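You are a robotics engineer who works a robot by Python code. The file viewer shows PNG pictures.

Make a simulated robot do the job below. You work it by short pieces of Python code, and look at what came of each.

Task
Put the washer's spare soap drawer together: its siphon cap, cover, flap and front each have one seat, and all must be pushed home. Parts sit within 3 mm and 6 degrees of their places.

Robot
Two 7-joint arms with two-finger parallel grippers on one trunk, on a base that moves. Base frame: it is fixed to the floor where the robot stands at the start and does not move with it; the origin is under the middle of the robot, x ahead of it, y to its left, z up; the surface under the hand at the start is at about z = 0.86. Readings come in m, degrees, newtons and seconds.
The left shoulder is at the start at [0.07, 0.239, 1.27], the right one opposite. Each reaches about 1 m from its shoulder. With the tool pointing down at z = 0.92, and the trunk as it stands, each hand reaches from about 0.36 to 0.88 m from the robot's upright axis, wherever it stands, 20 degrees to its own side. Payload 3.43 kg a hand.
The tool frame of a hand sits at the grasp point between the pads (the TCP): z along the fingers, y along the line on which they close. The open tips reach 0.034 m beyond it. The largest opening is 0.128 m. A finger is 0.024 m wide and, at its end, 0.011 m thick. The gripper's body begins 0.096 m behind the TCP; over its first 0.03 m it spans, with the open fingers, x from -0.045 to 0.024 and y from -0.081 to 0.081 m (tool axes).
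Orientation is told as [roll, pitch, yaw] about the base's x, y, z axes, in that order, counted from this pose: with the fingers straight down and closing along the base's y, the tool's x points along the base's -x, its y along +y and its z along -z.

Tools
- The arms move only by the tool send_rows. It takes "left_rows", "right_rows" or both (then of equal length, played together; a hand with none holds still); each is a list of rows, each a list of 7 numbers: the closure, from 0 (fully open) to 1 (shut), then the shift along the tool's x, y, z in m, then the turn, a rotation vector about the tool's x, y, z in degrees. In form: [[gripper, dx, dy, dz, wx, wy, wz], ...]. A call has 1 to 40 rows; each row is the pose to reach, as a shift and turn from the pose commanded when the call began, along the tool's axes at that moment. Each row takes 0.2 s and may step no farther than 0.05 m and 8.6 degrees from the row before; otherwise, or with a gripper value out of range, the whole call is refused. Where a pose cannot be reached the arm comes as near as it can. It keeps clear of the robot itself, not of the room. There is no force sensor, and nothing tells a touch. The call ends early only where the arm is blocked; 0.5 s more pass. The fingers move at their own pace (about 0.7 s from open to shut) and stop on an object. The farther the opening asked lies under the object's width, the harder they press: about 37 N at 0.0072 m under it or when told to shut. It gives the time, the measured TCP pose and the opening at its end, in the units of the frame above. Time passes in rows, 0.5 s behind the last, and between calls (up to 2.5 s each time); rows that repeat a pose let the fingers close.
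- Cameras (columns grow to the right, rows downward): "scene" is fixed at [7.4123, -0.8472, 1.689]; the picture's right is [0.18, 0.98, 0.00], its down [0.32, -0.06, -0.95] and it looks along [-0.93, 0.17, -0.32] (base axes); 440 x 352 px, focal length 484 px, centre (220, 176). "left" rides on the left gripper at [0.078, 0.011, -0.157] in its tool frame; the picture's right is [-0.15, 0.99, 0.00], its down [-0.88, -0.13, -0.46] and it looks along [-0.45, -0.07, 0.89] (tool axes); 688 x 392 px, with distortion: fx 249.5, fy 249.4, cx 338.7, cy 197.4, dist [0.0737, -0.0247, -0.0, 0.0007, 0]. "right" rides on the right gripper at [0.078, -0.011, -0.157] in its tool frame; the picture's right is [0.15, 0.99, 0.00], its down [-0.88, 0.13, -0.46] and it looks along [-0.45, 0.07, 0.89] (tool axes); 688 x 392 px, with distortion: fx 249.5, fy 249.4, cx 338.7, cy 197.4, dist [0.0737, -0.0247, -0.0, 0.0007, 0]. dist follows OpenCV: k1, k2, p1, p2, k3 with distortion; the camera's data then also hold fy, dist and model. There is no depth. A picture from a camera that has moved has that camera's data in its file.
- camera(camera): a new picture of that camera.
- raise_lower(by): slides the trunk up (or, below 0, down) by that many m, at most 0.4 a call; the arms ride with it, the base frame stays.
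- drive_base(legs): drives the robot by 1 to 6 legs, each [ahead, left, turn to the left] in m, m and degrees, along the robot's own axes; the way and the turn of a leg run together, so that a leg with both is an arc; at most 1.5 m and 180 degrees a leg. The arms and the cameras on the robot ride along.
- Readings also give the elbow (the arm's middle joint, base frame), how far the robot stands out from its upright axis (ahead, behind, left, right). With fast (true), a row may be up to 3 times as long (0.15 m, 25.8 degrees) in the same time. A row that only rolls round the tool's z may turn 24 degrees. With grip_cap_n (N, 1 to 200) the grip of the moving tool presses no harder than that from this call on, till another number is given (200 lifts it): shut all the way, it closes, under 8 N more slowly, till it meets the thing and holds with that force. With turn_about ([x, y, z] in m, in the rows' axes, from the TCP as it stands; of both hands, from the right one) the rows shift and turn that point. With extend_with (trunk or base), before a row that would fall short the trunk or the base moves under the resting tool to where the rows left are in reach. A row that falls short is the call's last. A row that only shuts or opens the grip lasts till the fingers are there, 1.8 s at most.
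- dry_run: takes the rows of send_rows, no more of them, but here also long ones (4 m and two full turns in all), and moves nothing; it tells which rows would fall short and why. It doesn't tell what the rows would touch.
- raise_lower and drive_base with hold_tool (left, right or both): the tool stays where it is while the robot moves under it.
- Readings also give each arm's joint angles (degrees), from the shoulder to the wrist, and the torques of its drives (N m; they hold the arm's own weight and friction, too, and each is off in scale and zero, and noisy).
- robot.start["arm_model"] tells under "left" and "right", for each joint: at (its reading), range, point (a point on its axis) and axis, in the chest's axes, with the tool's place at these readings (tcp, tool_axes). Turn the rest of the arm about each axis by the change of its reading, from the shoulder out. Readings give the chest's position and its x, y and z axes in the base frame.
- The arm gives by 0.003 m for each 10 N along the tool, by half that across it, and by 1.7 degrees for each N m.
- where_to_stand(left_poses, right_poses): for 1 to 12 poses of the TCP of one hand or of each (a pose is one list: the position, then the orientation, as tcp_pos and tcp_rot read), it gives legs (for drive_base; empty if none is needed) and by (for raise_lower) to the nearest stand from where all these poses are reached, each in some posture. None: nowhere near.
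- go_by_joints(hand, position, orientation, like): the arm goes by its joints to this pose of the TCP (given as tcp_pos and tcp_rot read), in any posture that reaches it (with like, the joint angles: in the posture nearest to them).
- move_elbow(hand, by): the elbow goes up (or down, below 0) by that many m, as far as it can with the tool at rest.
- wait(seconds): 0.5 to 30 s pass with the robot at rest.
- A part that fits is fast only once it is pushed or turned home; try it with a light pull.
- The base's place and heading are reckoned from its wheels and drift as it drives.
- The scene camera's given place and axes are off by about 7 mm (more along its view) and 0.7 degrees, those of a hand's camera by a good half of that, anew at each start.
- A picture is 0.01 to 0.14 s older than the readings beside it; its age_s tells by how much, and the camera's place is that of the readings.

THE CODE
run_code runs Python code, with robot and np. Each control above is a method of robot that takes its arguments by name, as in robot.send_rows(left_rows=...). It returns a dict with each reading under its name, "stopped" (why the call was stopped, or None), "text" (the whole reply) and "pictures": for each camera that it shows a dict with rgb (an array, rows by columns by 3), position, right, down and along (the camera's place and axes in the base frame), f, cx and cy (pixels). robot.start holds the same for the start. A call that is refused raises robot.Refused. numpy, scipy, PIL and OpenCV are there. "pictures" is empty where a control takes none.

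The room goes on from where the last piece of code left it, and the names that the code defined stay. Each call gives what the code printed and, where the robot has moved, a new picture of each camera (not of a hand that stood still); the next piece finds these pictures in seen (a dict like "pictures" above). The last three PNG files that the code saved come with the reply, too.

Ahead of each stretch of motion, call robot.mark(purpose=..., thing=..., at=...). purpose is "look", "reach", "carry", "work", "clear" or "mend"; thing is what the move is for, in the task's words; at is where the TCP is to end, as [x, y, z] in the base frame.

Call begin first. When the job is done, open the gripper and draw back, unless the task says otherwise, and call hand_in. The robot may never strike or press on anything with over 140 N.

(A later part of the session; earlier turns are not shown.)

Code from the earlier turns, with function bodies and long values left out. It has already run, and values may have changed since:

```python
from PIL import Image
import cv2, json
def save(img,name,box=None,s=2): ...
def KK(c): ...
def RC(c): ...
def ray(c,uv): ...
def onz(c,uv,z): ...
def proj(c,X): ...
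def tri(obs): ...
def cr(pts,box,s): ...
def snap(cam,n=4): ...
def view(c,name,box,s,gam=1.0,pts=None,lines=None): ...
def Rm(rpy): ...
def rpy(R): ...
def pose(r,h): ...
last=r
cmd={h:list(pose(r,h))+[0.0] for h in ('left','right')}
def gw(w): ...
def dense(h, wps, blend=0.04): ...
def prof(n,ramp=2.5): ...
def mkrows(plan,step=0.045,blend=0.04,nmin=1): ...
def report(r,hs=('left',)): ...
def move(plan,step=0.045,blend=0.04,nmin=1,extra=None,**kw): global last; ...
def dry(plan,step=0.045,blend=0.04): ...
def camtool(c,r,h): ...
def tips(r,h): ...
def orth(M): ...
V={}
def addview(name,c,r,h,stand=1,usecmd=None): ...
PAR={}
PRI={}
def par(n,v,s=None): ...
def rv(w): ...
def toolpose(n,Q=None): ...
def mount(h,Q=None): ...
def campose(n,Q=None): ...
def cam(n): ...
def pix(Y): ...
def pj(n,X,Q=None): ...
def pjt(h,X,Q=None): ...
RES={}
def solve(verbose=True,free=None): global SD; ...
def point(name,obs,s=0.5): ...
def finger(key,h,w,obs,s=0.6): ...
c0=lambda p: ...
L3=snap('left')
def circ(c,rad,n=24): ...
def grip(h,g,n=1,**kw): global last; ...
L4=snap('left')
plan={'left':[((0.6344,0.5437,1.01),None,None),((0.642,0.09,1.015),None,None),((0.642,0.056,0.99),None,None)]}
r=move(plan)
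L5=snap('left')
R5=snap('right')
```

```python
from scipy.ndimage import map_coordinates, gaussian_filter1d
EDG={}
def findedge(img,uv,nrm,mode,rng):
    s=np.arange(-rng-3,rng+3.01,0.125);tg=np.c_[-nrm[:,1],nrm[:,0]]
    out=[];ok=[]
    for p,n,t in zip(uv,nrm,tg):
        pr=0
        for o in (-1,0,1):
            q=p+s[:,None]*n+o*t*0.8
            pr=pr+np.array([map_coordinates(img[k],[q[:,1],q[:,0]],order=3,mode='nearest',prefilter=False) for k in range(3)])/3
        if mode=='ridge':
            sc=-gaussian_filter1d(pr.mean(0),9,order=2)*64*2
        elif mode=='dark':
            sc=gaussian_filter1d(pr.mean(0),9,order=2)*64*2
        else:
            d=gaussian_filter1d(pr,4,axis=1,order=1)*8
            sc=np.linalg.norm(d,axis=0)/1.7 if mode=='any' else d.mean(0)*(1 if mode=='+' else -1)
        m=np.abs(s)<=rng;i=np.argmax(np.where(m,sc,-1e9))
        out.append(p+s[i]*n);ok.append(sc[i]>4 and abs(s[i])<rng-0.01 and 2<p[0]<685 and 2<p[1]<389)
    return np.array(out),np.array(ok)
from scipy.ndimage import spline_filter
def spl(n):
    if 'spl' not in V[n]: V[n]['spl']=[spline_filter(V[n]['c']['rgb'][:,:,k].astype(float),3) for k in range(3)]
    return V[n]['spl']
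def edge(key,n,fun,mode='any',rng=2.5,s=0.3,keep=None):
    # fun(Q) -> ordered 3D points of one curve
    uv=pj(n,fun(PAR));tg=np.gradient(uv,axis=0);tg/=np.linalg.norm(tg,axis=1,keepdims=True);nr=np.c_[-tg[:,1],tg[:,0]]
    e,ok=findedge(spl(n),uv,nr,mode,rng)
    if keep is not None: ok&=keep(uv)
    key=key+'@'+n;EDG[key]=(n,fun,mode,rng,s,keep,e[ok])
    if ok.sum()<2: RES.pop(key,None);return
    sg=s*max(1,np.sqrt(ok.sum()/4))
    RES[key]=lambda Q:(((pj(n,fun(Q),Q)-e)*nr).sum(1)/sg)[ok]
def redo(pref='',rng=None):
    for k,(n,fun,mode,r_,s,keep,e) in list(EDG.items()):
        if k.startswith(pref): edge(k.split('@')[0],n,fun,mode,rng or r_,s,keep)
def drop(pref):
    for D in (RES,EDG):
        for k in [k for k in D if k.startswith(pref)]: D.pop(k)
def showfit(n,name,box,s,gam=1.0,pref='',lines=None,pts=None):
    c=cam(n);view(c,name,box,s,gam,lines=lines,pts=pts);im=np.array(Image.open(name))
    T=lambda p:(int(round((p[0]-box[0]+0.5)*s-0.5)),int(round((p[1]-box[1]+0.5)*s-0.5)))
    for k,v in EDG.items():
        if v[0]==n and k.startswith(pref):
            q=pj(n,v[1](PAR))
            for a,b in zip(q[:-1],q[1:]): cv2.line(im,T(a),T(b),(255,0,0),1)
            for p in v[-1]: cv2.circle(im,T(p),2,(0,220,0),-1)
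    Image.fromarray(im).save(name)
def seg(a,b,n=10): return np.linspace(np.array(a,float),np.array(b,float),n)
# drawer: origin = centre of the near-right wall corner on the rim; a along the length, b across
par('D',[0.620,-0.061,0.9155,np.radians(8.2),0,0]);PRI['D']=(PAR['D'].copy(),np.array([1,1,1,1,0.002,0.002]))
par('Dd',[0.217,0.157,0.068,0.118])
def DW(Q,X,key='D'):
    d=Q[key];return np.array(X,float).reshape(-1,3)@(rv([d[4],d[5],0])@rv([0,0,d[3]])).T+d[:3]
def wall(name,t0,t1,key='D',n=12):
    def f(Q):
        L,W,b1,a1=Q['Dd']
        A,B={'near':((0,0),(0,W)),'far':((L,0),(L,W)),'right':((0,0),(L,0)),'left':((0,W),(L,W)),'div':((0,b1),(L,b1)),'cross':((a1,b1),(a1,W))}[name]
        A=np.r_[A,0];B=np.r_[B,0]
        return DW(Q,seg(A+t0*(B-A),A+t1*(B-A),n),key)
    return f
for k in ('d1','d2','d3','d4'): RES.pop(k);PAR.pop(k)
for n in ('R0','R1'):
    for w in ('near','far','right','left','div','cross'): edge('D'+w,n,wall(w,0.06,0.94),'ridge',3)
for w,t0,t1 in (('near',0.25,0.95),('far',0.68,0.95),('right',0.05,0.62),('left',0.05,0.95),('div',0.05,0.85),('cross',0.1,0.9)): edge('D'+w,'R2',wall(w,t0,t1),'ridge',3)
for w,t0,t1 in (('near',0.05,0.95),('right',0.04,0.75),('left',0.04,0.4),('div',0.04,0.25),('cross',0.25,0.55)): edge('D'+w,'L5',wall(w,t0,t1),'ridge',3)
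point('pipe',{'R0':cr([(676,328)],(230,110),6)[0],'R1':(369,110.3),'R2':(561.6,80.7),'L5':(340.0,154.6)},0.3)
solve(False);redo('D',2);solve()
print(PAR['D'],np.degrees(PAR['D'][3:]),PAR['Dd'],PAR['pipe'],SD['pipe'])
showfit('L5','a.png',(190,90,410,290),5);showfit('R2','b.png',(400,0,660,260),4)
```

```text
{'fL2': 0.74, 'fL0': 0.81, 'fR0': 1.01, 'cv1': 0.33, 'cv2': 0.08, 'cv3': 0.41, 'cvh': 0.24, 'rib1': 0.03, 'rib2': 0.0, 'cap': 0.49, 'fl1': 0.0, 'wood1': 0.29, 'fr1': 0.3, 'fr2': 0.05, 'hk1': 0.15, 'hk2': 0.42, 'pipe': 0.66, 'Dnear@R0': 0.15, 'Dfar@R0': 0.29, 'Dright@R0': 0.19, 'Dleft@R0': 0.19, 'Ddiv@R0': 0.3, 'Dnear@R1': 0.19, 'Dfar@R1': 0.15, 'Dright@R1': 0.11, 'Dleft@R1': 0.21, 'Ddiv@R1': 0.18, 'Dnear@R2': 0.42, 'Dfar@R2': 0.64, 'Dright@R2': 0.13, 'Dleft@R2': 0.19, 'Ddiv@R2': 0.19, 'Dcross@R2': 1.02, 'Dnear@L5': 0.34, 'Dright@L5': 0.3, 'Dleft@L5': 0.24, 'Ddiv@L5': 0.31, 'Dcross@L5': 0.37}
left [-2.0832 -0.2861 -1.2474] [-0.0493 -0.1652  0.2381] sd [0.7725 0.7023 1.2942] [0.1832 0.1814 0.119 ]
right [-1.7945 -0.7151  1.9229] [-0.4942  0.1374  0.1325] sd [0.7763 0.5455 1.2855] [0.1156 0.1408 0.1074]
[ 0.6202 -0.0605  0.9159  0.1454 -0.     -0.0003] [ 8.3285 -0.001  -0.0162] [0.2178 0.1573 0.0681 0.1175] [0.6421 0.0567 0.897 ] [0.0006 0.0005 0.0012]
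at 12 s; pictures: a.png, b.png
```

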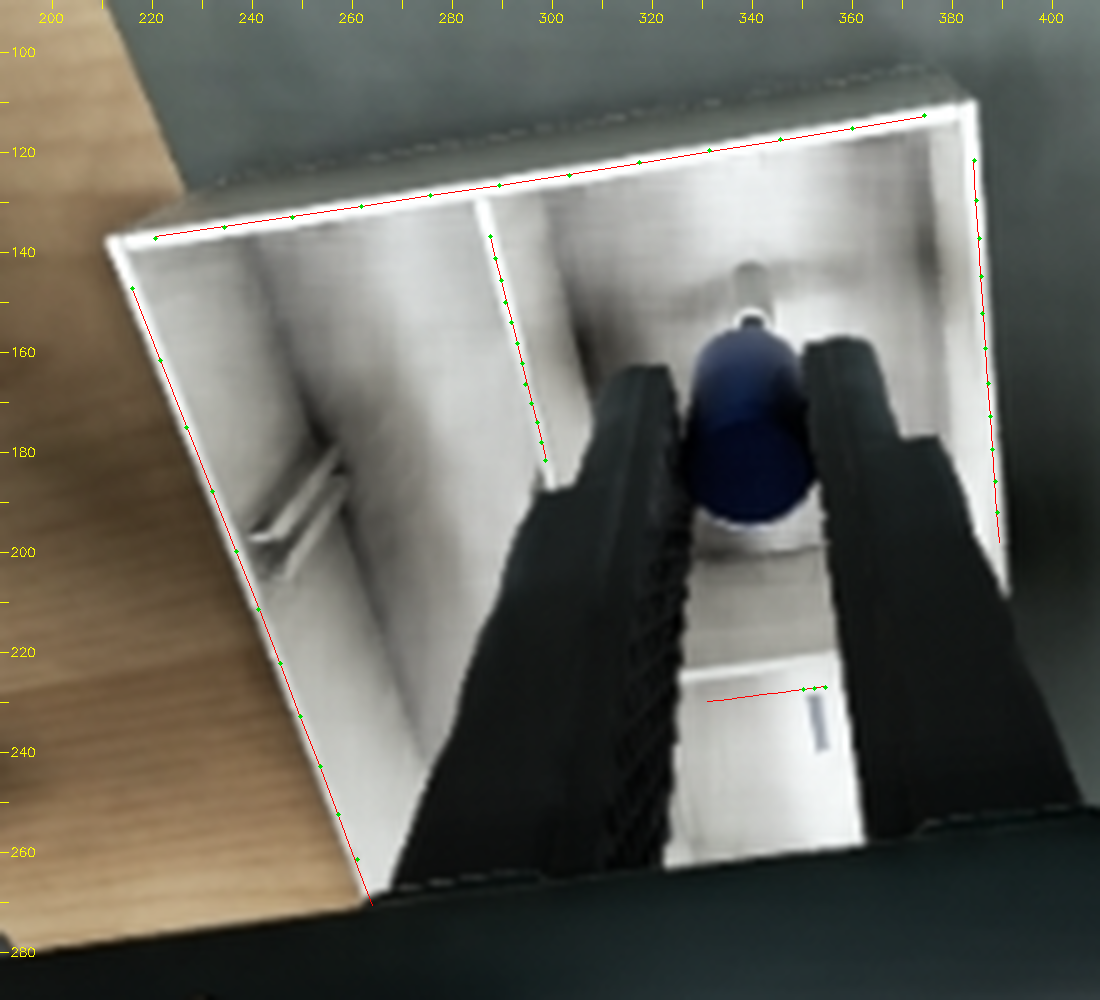

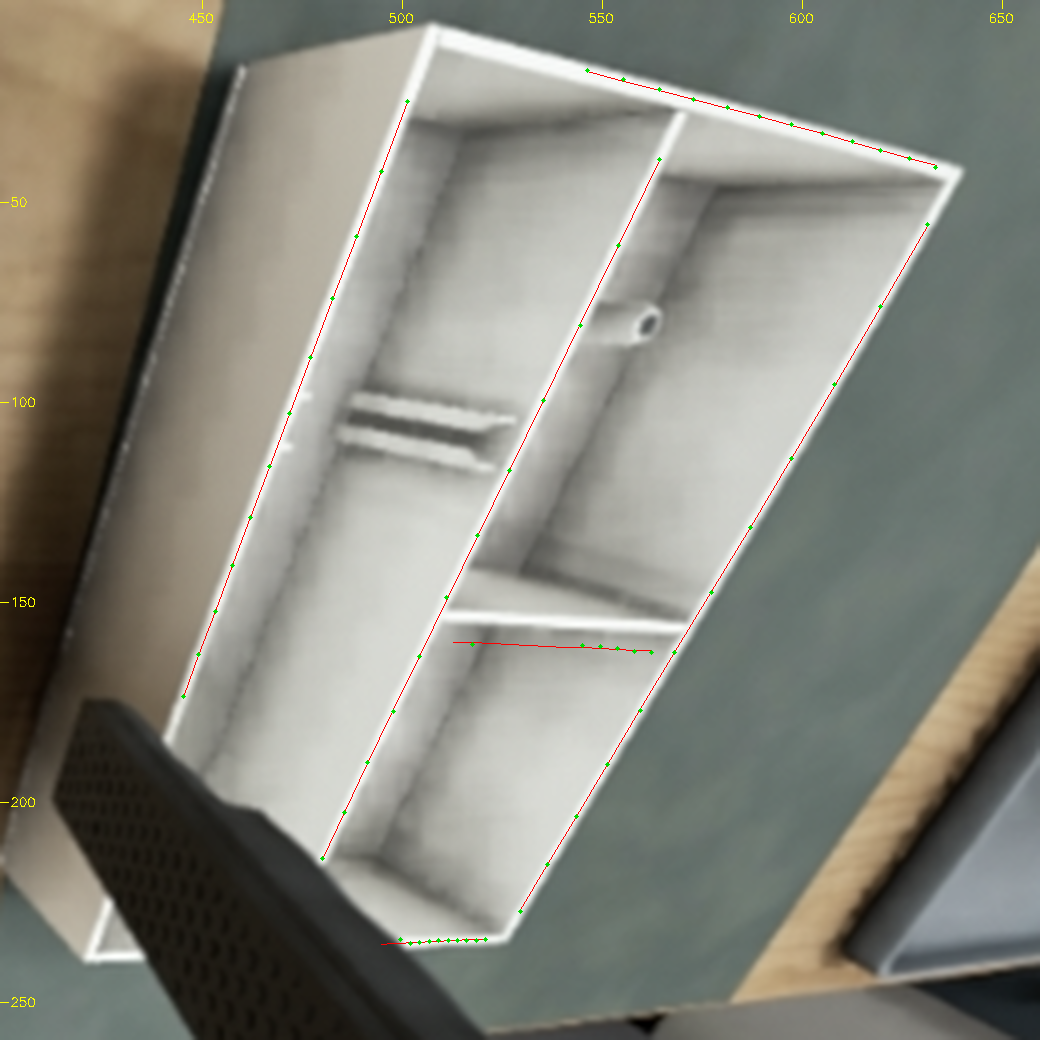

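```python
_fe=findedge
def findedge(img,uv,nrm,mode,rng):
    if mode!='ridge': return _fe(img,uv,nrm,mode,rng)
    e,ok=_fe(img,uv,nrm,'ridge',rng)
    a,oa=_fe(img,e-2.0*nrm,nrm,'+',2.6);b,ob=_fe(img,e+2.0*nrm,nrm,'-',2.6)
    return (a+b)/2,ok&oa&ob
PAR['Dd'][3]=0.110
redo('D',3);solve(False);redo('D',2)
# cap in the left tool frame
par('C',[-0.001,0,0.0595,0.017,0.0100,0,0]);PRI['C']=(PAR['C'].copy(),np.array([0.01,0.01,0.01,0.01,0.001,0.01,0.005]))
def TW(Q,n,X):
    p,R=toolpose(n,Q);return np.array(X,float).reshape(-1,3)@R.T+p
def capP(Q,ang,t):
    x,y,zb,zt,rad,tx,ty=Q['C'];ang=np.radians(ang);z=zb+(zt-zb)*np.array(t,float)+0*ang
    return np.c_[x+rad*np.cos(ang)+tx*(zb-z),y+rad*np.sin(ang)+ty*(zb-z),z]
def caparc(nl,a0,a1,t): return lambda Q:TW(Q,nl,capP(Q,np.linspace(a0,a1,10),t))
def capside(nl,n,sgn,t0,t1):
    p,R=toolpose(nl);cpos=R.T@(campose(n)[0]-p)-np.r_[PAR['C'][:2],0]
    a=np.degrees(np.arctan2(cpos[1],cpos[0]))+sgn*np.degrees(np.arccos(0.01/np.hypot(*cpos[:2])))
    return lambda Q:TW(Q,nl,capP(Q,np.full(8,a),np.linspace(t0,t1,8)))
V['R5']['p']=V['R2']['p'];V['R5']['R']=V['R2']['R']
for w,t0,t1 in (('near',0.25,0.95),('far',0.68,0.95),('right',0.05,0.62),('left',0.25,0.95),('div',0.05,0.85),('cross',0.1,0.9)): edge('D'+w,'R5',wall(w,t0,t1),'ridge',3)
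point('pipe',{'R0':cr([(676,328)],(230,110),6)[0],'R1':(369,110.3),'R2':(561.6,80.7),'R5':(561.6,80.8),'L5':(340.0,154.6)},0.3)
def capedges(rng):
    edge('Cb1','L5',caparc('L5',-75,-20,0),'any',rng);edge('Cb2','L5',caparc('L5',30,75,0),'any',rng)
    edge('Ct','L5',caparc('L5',140,235,1),'any',rng)
    edge('Cs1','L5',capside('L5','L5',-1,0.03,0.4),'any',1.5)
    edge('Cb','R5',caparc('L5',-160,-25,0),'any',rng)
    edge('Cs1','R5',capside('L5','R5',1,0.03,0.3),'any',rng);edge('Cs2','R5',capside('L5','R5',-1,0.03,0.4),'any',rng)
capedges(4);solve(False);capedges(2);solve()
print(PAR['D'],np.degrees(PAR['D'][3:]),PAR['Dd'],PAR['pipe'],SD['pipe'],'cap',PAR['C'],SD['C'])
p,R=toolpose('L5');cb=p+R@PAR['C'][:3];print('cap bottom',cb,'pipe-cap',PAR['pipe']-cb,'tool',p,rpy(R),'cmd',cmd['left'][0])
showfit('L5','a.png',(300,115,380,200),12,pts=[PAR['pipe']]);showfit('R5','b.png',(520,40,688,150),7,pts=[PAR['pipe']])
```

```text
{'fL2': 0.78, 'fL0': 0.78, 'fR0': 1.03, 'cv1': 0.3, 'cv2': 0.09, 'cv3': 0.39, 'cvh': 0.2, 'rib1': 0.0, 'rib2': 0.01, 'cap': 0.49, 'fl1': 0.02, 'wood1': 0.3, 'fr1': 0.3, 'fr2': 0.07, 'hk1': 0.18, 'hk2': 0.41, 'pipe': 0.53, 'Dnear@R0': 0.2, 'Dfar@R0': 0.91, 'Dright@R0': 0.14, 'Dleft@R0': 2.14, 'Ddiv@R0': 1.57, 'Dnear@R1': 0.16, 'Dfar@R1': 0.13, 'Dright@R1': 0.57, 'Dleft@R1': 0.7, 'Ddiv@R1': 0.16, 'Dnear@R2': 0.17, 'Dfar@R2': 0.15, 'Dright@R2': 0.14, 'Dleft@R2': 0.2, 'Ddiv@R2': 0.23, 'Dcross@R2': 0.12, 'Dnear@L5': 0.31, 'Dright@L5': 0.18, 'Dleft@L5': 1.06, 'Ddiv@L5': 0.33, 'Dcross@L5': 0.22, 'Dcross@R0': 0.17, 'Dcross@R1': 0.14, 'Dnear@R5': 0.2, 'Dfar@R5': 0.29, 'Dright@R5': 0.32, 'Dleft@R5': 0.43, 'Ddiv@R5': 0.36, 'Dcross@R5': 0.13, 'Cb1@L5': 0.43, 'Cb2@L5': 1.3, 'Ct@L5': 0.22, 'Cs1@L5': 0.27, 'Cb@R5': 0.19, 'Cs1@R5': 0.27, 'Cs2@R5': 1.47}
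left [-1.7738 -0.4596 -1.3788] [-0.0814 -0.2308  0.1756] sd [0.7424 0.6788 1.2774] [0.1759 0.1708 0.1164]
right [-1.9199 -0.7693  1.5466] [-0.5156  0.2042  0.1528] sd [0.7374 0.5068 1.2715] [0.1055 0.1256 0.0977]
[ 0.6203 -0.0601  0.9161  0.1451  0.0006 -0.0003] [ 8.3127  0.0349 -0.0197] [0.2172 0.1569 0.0681 0.1101] [0.6419 0.0569 0.8973] [0.0006 0.0005 0.0011] cap [-0.0012  0.0003  0.056   0.0185  0.0101  0.0017 -0.0008] [0.0005 0.0002 0.0011 0.0014 0.0001 0.0088 0.0043]
cap bottom [0.641  0.056  0.9343] pipe-cap [ 0.001   0.0009 -0.0371] tool [0.6399 0.0556 0.9903] [-0.0174  0.0335  8.1243] cmd [0.642 0.056 0.99 ]
at 12 s; pictures: a.png, b.png
```

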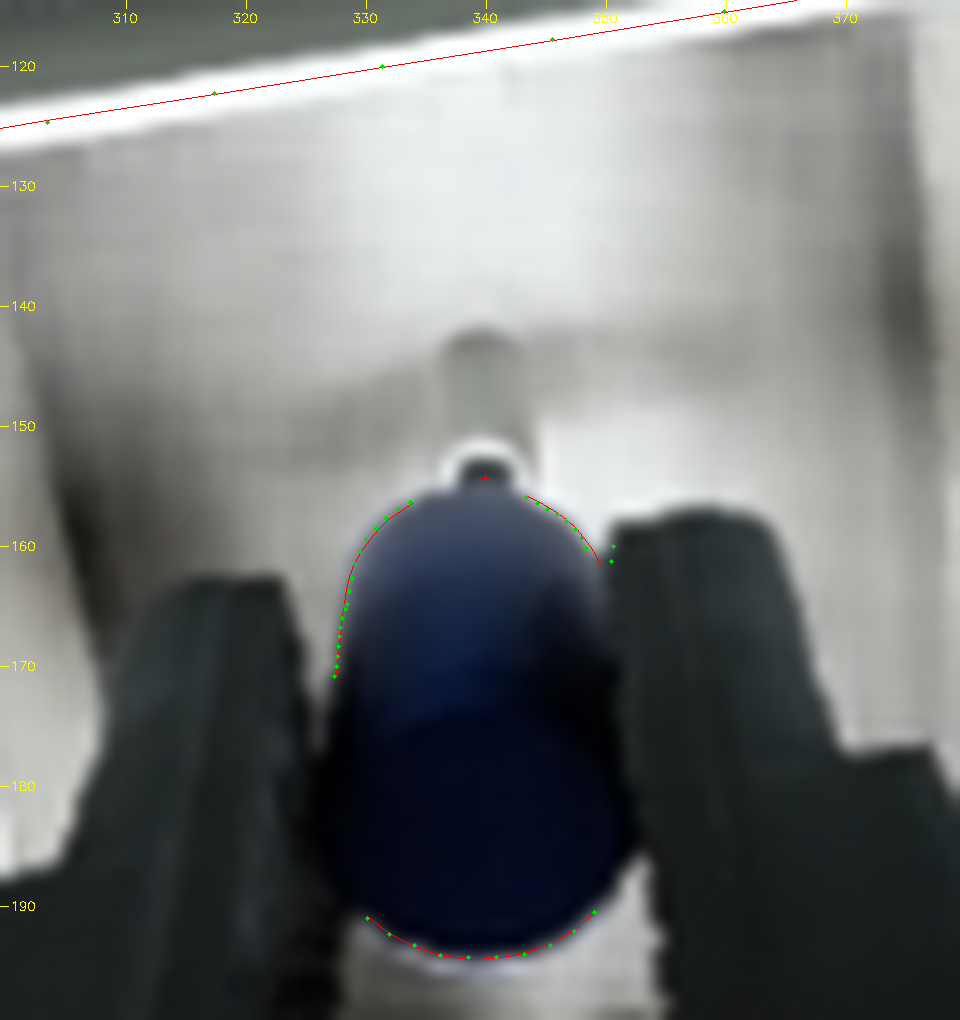

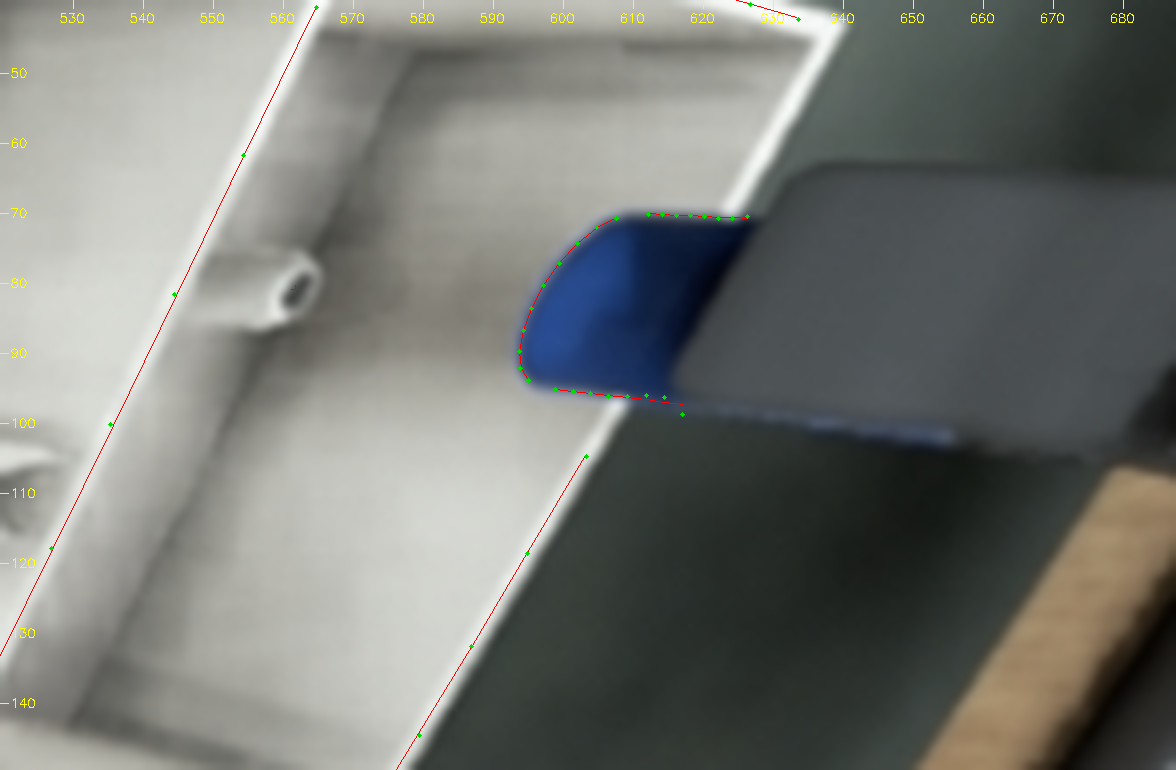

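```python
def rel(h,d,ori=None,g=None): return (cmd[h][0]+np.array(d,float),ori,g)
robot.mark(purpose="carry",thing="siphon cap",at=[0.642,0.057,0.957])
r=move({'left':[rel('left',(0.001,0.0009,-0.033))]},step=0.015)
def both(k,r):
    addview('L'+k,snap('left'),r,'left',usecmd=cmd['left']);addview('R'+k,snap('right'),r,'right',usecmd=cmd['right'])
both('6',r)
def fitview(n,walls,key='D'):
    for rng in (3,2):
        for w,t0,t1 in walls: edge(key+w,n,wall(w,t0,t1,key),'ridge',rng)
        solve(False,['v_'+n])
RW=(('near',0.25,0.95),('far',0.68,0.95),('right',0.05,0.62),('left',0.3,0.95),('div',0.05,0.85),('cross',0.1,0.9))
fitview('R6',RW);fitview('L6',(('near',0.05,0.95),('right',0.04,0.55),('left',0.04,0.4),('div',0.04,0.2),('cross',0.3,0.5)))
for rng in (2.5,1.5):
    edge('Cb','R6',caparc('L6',-160,-25,0),'any',rng)
    edge('Cs1','R6',capside('L6','R6',1,0.03,0.3),'any',rng);edge('Cs2','R6',capside('L6','R6',-1,0.03,0.3),'any',rng)
    solve(False)
p,R=toolpose('L6');cb=p+R@PAR['C'][:3];print('cap bottom',cb,'pipe-cap',PAR['pipe']-cb,'tool',p,rpy(R),'cmd',cmd['left'][0],PAR['C'])
showfit('L6','a.png',(180,90,420,290),4,pts=[PAR['pipe']]);showfit('R6','b.png',(530,55,620,115),12,pts=[PAR['pipe']])
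```

```text
t 13.4 stopped None
left [0.6412 0.0573 0.9584] [0.0, 0.0, 8.1] w 0.0197 | err mm [-1.8  0.4  1.4] deg [ 0.   0.  -0.1]
   q [75.0, 26.9, -81.5, 107.4, 77.4, -95.4, 98.9] tau [22.66, -0.61, 6.18, 2.93, 0.28, -0.23, 0.08] elbow [0.6069, 0.3927, 1.1737]
cap bottom [0.6436 0.0573 0.901 ] pipe-cap [-0.002  -0.0004 -0.004 ] tool [0.6424 0.057  0.9574] [-0.0059 -0.0049  8.1319] cmd [0.643  0.0569 0.957 ] [-0.0012  0.0002  0.0564  0.0182  0.01    0.0031 -0.0009]
at 13 s; pictures: scene, left, a.png, b.png
```

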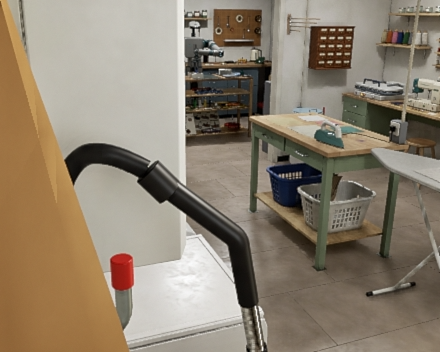

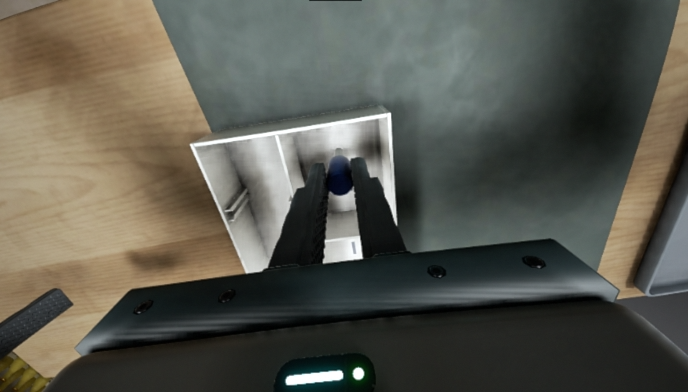

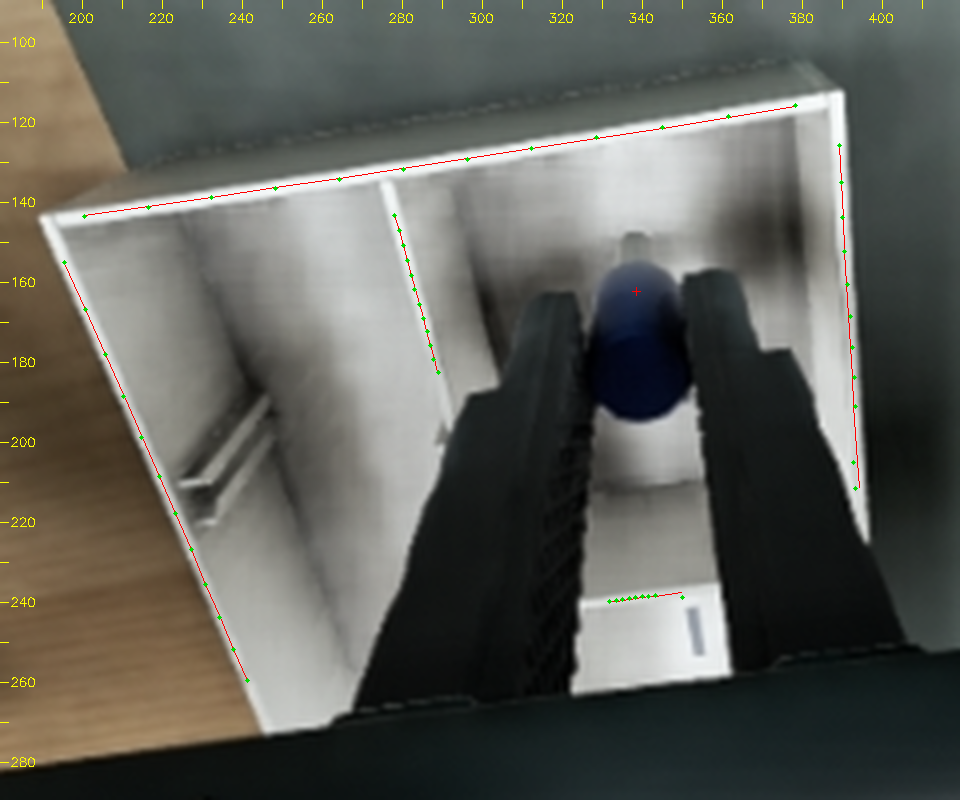

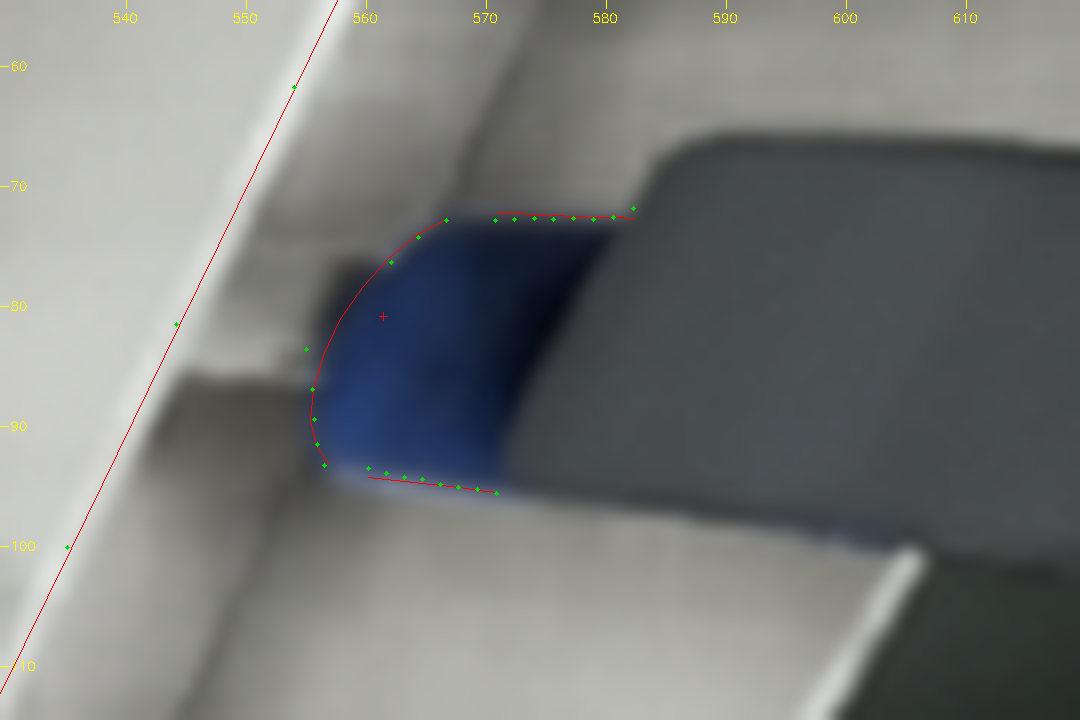

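```python
robot.mark(purpose="carry",thing="siphon cap",at=[0.641,0.0565,0.931])
r=move({'left':[rel('left',(-0.0018,-0.0004,-0.002)),rel('left',(-0.0018,-0.0004,-0.026))]},step=0.006,blend=0.001)
both('7',r)
fitview('R7',RW);fitview('L7',(('near',0.05,0.95),('right',0.04,0.5),('left',0.04,0.3),('div',0.04,0.2)))
p,R=toolpose('L7');cb=p+R@PAR['C'][:3];print('cap bottom',cb,'pipe-cap',PAR['pipe']-cb,'tool',p,rpy(R),'cmd',cmd['left'][0])
capl=lambda n:[caparc(n,0,180,0)(PAR),caparc(n,180,360,0)(PAR),caparc(n,0,180,1)(PAR),caparc(n,180,360,1)(PAR)]
showfit('L7','a.png',(290,110,400,220),8,gam=0.7,lines=capl('L7'));showfit('R7','b.png',(510,45,620,125),10,lines=capl('L7'))
```

```text
t 15.1 stopped None
left [0.6399 0.0559 0.9318] [0.0, 0.0, 8.1] w 0.0197 | err mm [-1.3 -0.6  0.8] deg [ 0.   0.  -0.1]
   q [72.8, 26.8, -82.6, 106.7, 74.8, -93.7, 98.3] tau [22.5, -1.15, 5.97, 2.56, 0.3, -0.23, -0.01] elbow [0.6037, 0.3947, 1.1567]
cap bottom [0.6423 0.0572 0.8746] pipe-cap [-0.0006 -0.0003  0.0224] tool [0.6411 0.0568 0.931 ] [-0.0234  0.0197  8.1078] cmd [0.6412 0.0565 0.931 ]
at 15 s; pictures: scene, left, a.png, b.png
```

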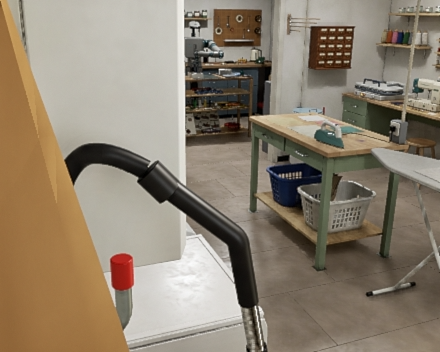

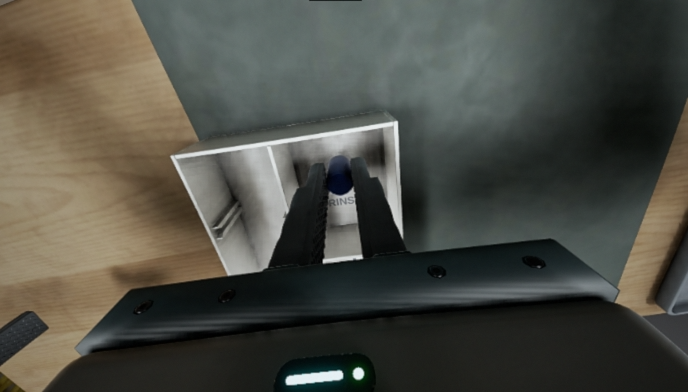

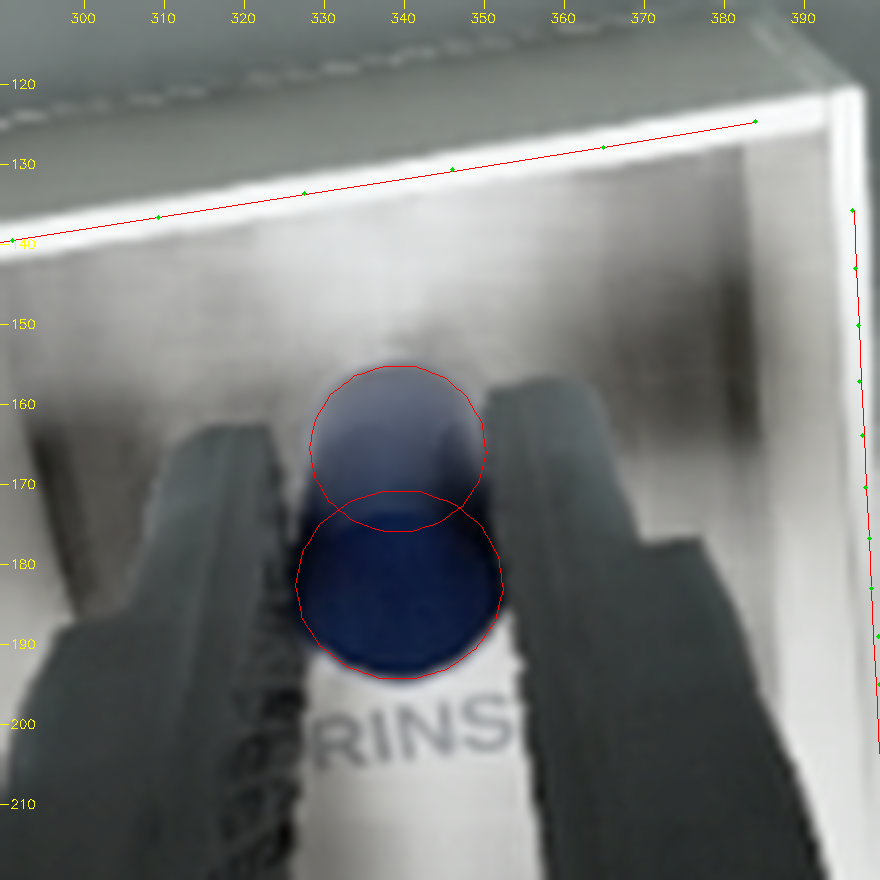

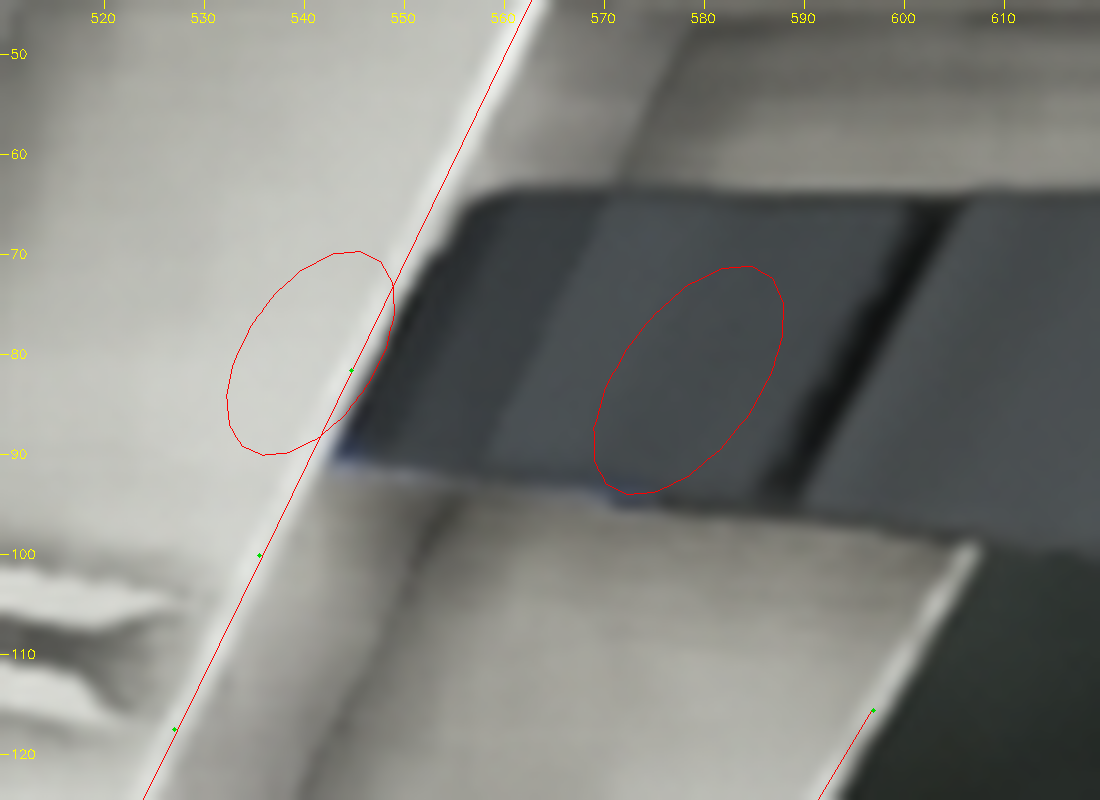

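```python
AM=robot.start['arm_model']
def jac(r,h):
    m=AM[h];dq=np.radians(np.array(r[h+'_joint angles'])-np.array(m['at']))
    Rr=np.eye(3);t=np.zeros(3);ax=[];pt=[]
    for a,p,d in zip(np.array(m['axis']),np.array(m['point']),dq):
        ax.append(Rr@a);pt.append(Rr@p+t);Ri=rv(a/np.linalg.norm(a)*d);t=t+Rr@(p-Ri@p);Rr=Rr@Ri
    tcp=Rr@np.array(m['tcp'])+t;Cx=np.array(r['chest axes']).T
    J=np.array([np.r_[Cx@np.cross(a,tcp-p),Cx@a] for a,p in zip(ax,pt)]).T
    return J,Cx@tcp+np.array(r['chest position'])
def force(r,r0,h='left'):
    J,_=jac(r,h);dt=np.array(r[h+'_joint torques'])-np.array(r0[h+'_joint torques'])
    w=1/np.array([0.5,0.5,0.4,0.3,0.1,0.1,0.08])
    return -np.linalg.lstsq(J[:3].T*w[:,None],dt*w,rcond=None)[0]
r7=r;print(jac(r7,'left')[1])
robot.mark(purpose="work",thing="siphon cap",at=[0.641,0.0565,0.921])
r=move({'left':[rel('left',(-0.0003,-0.0002,-0.015))]},step=0.004)
print('force on hand',force(r,r7))
both('8',r)
fitview('R8',RW);fitview('L8',(('near',0.05,0.95),('right',0.04,0.45),('left',0.04,0.3),('div',0.04,0.2)))
p,R=toolpose('L8');cb=p+R@PAR['C'][:3];print('cap bottom',cb,'tool',p,rpy(R),'cmd',cmd['left'][0])
showfit('L8','a.png',(290,110,400,220),8,gam=0.7,lines=capl('L8'));showfit('R8','b.png',(510,45,620,125),10,lines=capl('L8'))
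```

```text
[0.6384 0.0558 0.9342]
t 16.7 stopped None
left [0.6394 0.0562 0.9208] [0.0, 0.0, 8.1] w 0.0197 | err mm [-1.5 -0.1  4.8] deg [ 0.   0.  -0.1]
   q [71.8, 26.6, -83.1, 106.0, 73.8, -93.0, 97.9] tau [19.51, -1.81, 4.5, 2.29, 0.11, 0.2, 0.0] elbow [0.601, 0.3923, 1.149]
force on hand [-0.5678  1.9283  6.097 ]
cap bottom [0.642  0.0567 0.8638] tool [0.6409 0.0563 0.9202] [-0.0579  0.0271  8.0985] cmd [0.6409 0.0563 0.916 ]
at 17 s; pictures: scene, left, a.png, b.png
```

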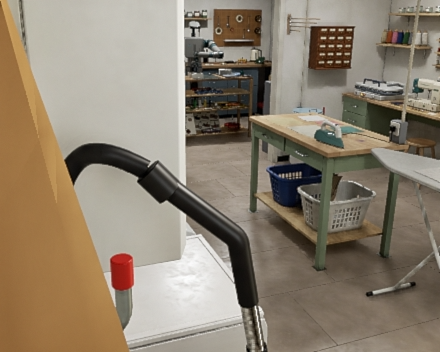

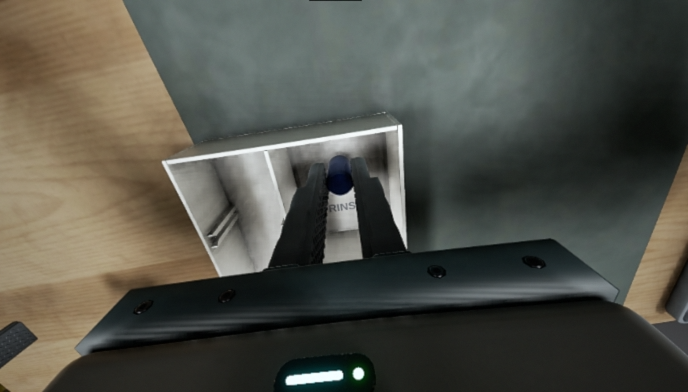

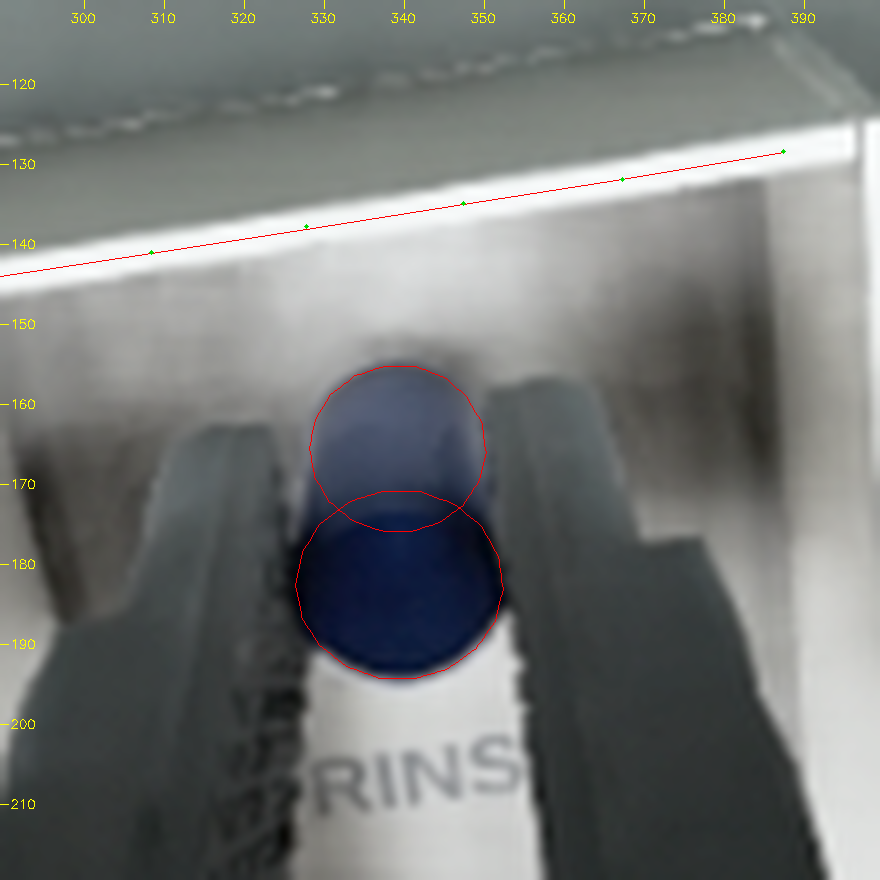

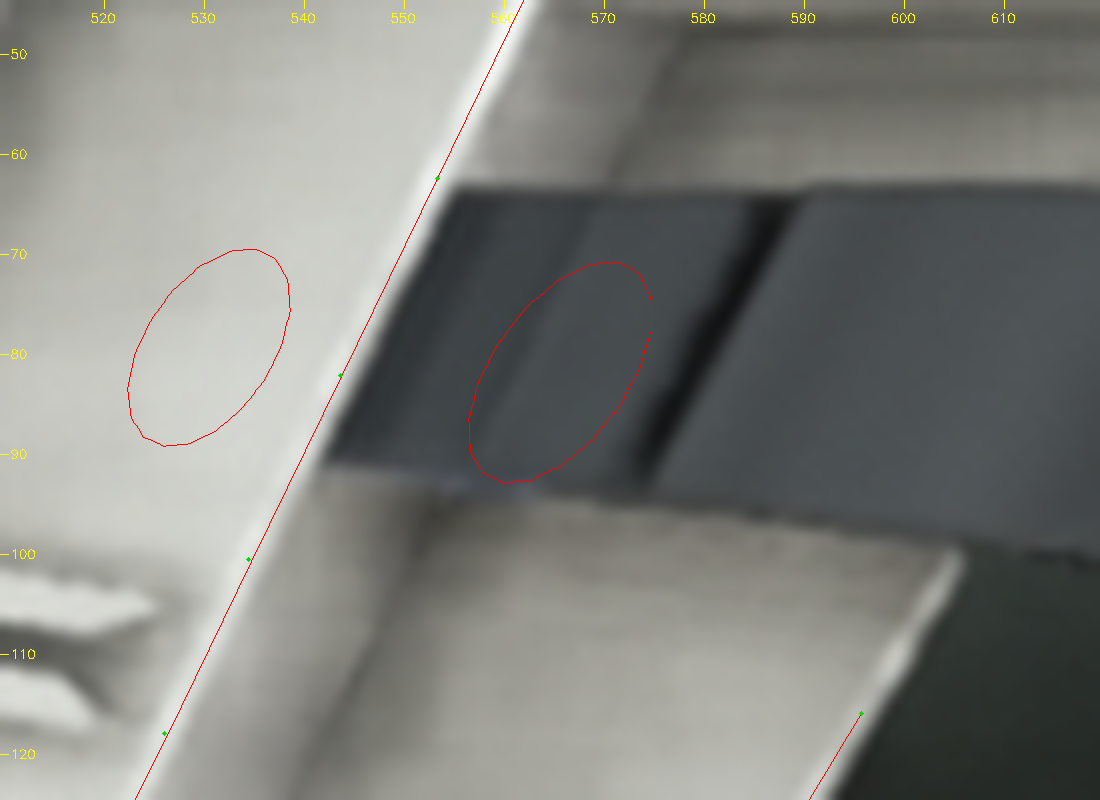

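```python
r8=r
r=move({'left':[rel('left',(0,0,-0.004))]},step=0.003)
print('force on hand',force(r,r7))
both('9',r)
fitview('R9',RW);fitview('L9',(('near',0.05,0.95),('right',0.04,0.45),('left',0.04,0.3),('div',0.04,0.2)))
p,R=toolpose('L9');cb=p+R@PAR['C'][:3];print('cap bottom',cb,'tool',p,rpy(R),'cmd',cmd['left'][0])
def shift(na,nb,box):
    x0,y0,x1,y1=box
    A=cv2.cvtColor(V[na]['c']['rgb'],cv2.COLOR_RGB2GRAY).astype(np.float32);B=cv2.cvtColor(V[nb]['c']['rgb'],cv2.COLOR_RGB2GRAY).astype(np.float32)
    W=np.array([[1,0,x0],[0,1,y0]],np.float32)
    try: cc,W=cv2.findTransformECC(A[y0:y1,x0:x1],B,W,cv2.MOTION_TRANSLATION,(3,100,1e-6),None,3)
    except cv2.error: return None
    return np.round(W[:,2]-[x0,y0],2),round(cc,3)
for n in ('R6','R7','R8','R9'):
    print(n,'near',shift('R2',n,(490,2,530,30)),'groove',shift('R2',n,(465,90,530,125)),'far',shift('R2',n,(505,205,545,245)),'bg',shift('R2',n,(575,205,640,255)),'bg2',shift('R2',n,(380,245,420,275)))
for n in ('L7','L8','L9'): print(n,shift('L5',n,(328,176,350,200)))
showfit('L9','a.png',(150,100,420,280),4,gam=1,lines=capl('L9'))
```

```text
t 17.4 stopped None
left [0.6394 0.0562 0.9208] [0.0, 0.0, 8.1] w 0.0197 | err mm [-1.5 -0.1  8.8] deg [ 0.   0.  -0.1]
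   q [71.8, 26.6, -83.0, 105.9, 73.7, -93.0, 97.8] tau [15.7, -1.48, 2.37, 1.24, -0.01, 0.77, 0.0] elbow [0.601, 0.3923, 1.149]
force on hand [-1.45    4.0698 14.6085]
cap bottom [0.642  0.0567 0.8639] tool [0.6408 0.0563 0.9203] [-0.055   0.0102  8.114 ] cmd [0.6409 0.0563 0.912 ]
R6 near (array([0.49, 0.83]), 0.997) groove (array([0.45, 0.33]), 0.962) far (array([ 0.18, -0.1 ]), 0.999) bg (array([-0.25, -0.22]), 0.998) bg2 (array([ 0.49, -0.32]), 0.998)
R7 near (array([0.69, 0.73]), 0.996) groove (array([0.6 , 0.26]), 0.964) far (array([ 0.35, -0.15]), 0.999) bg (array([-0.09, -0.25]), 0.999) bg2 (array([ 0.62, -0.3 ]), 0.998)
R8 near (array([-0.53,  1.59]), 0.995) groove (array([-0.32,  0.66]), 0.963) far (array([-0.44, -0.04]), 0.999) bg (array([-0.68, -0.2 ]), 0.998) bg2 (array([ 0.14, -0.37]), 0.999)
R9 near (array([-0.84,  1.87]), 0.995) groove (array([-0.49,  0.91]), 0.963) far (array([-0.63,  0.06]), 0.997) bg (array([-0.79, -0.14]), 0.998) bg2 (array([ 0.01, -0.26]), 0.999)
L7 (array([-0.5 ,  0.27]), 0.963)
L8 (array([-0.36,  0.34]), 0.964)
L9 (array([-0.36,  0.32]), 0.965)
at 17 s; pictures: scene, a.png
```

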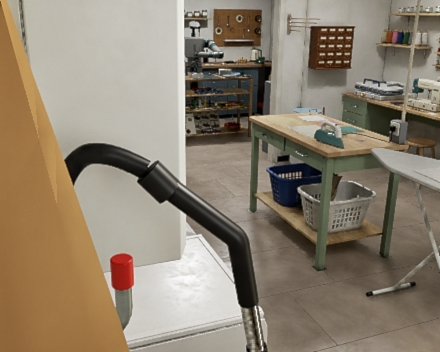

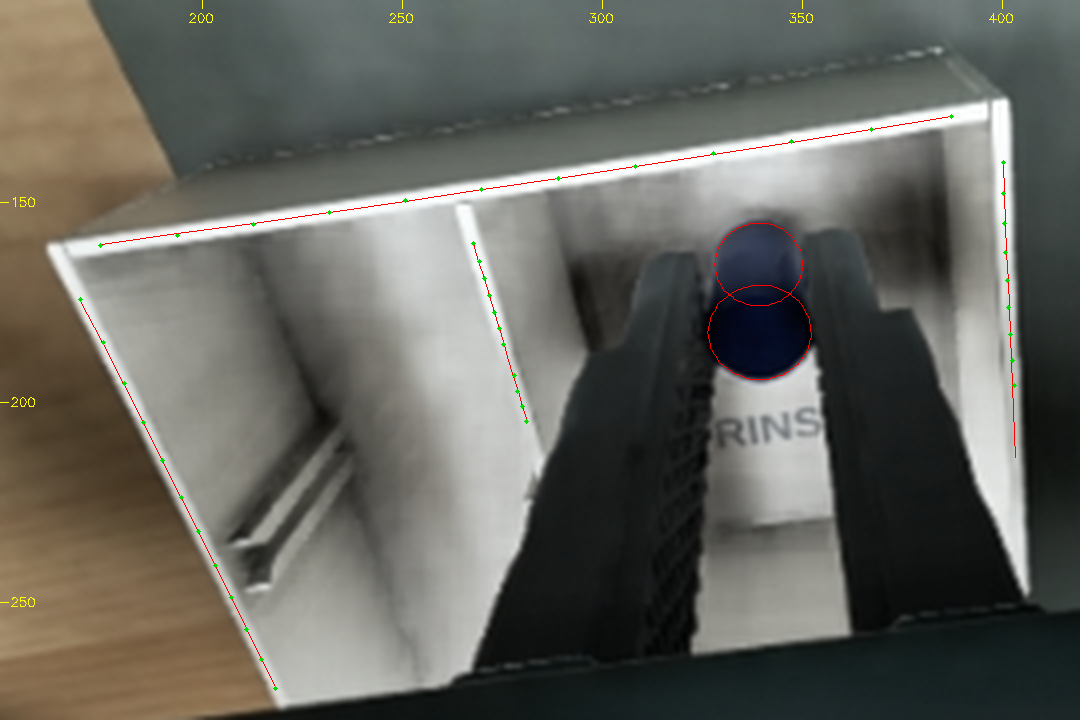

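```python
r9=r
robot.mark(purpose="work",thing="siphon cap",at=[0.641,0.0565,0.924])
r=move({'left':[rel('left',(0,0,0.012))]},step=0.006)
print('force on hand',force(r,r7))
both('10',r)
for n in ('R7','R9','R10'):
    print(n,'near',shift('R2',n,(490,2,530,30)),'groove',shift('R2',n,(465,90,530,125)),'far',shift('R2',n,(505,205,545,245)),'bg',shift('R2',n,(575,205,640,255)),'bg2',shift('R2',n,(380,245,420,275)))
print('L cap',shift('L9','L10',(328,176,350,200)),'L corner',shift('L9','L10',(155,150,185,175)),'L corner2',shift('L9','L10',(380,115,410,140)),'mat corner',shift('L9','L10',(125,10,165,60)))
view(cam('L10'),'a.png',(150,100,420,280),4)
```

```text
t 18.6 stopped None
left [0.6411 0.0565 0.9231] [0.2, 0.3, 8.2] w 0.0201 | err mm [ 0.2  0.2 -0.9] deg [ 0.16  0.33 -0.  ]
   q [72.0, 26.6, -82.7, 106.2, 74.3, -93.5, 98.0] tau [24.45, -1.06, 7.19, 3.06, 0.25, -0.39, 0.12] elbow [0.6036, 0.3918, 1.1507]
force on hand [-0.0649 -0.6352 -4.1063]
R7 near (array([0.69, 0.73]), 0.996) groove (array([0.6 , 0.26]), 0.964) far (array([ 0.35, -0.15]), 0.999) bg (array([-0.09, -0.25]), 0.999) bg2 (array([ 0.62, -0.3 ]), 0.998)
R9 near (array([-0.84,  1.87]), 0.995) groove (array([-0.49,  0.91]), 0.963) far (array([-0.63,  0.06]), 0.997) bg (array([-0.79, -0.14]), 0.998) bg2 (array([ 0.01, -0.26]), 0.999)
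R10 near (array([3.49, 0.37]), 0.991) groove (array([2.39, 0.48]), 0.961) far (array([1.12, 0.28]), 0.997) bg (array([-0.15, -0.41]), 0.998) bg2 (array([ 0.68, -0.47]), 0.998)
L cap (array([0.11, 0.06]), 0.999) L corner (array([0.09, 0.29]), 0.997) L corner2 (array([-0.1 ,  0.45]), 0.998) mat corner (array([2.93, 0.69]), 0.999)
at 19 s; pictures: scene, left, a.png
```

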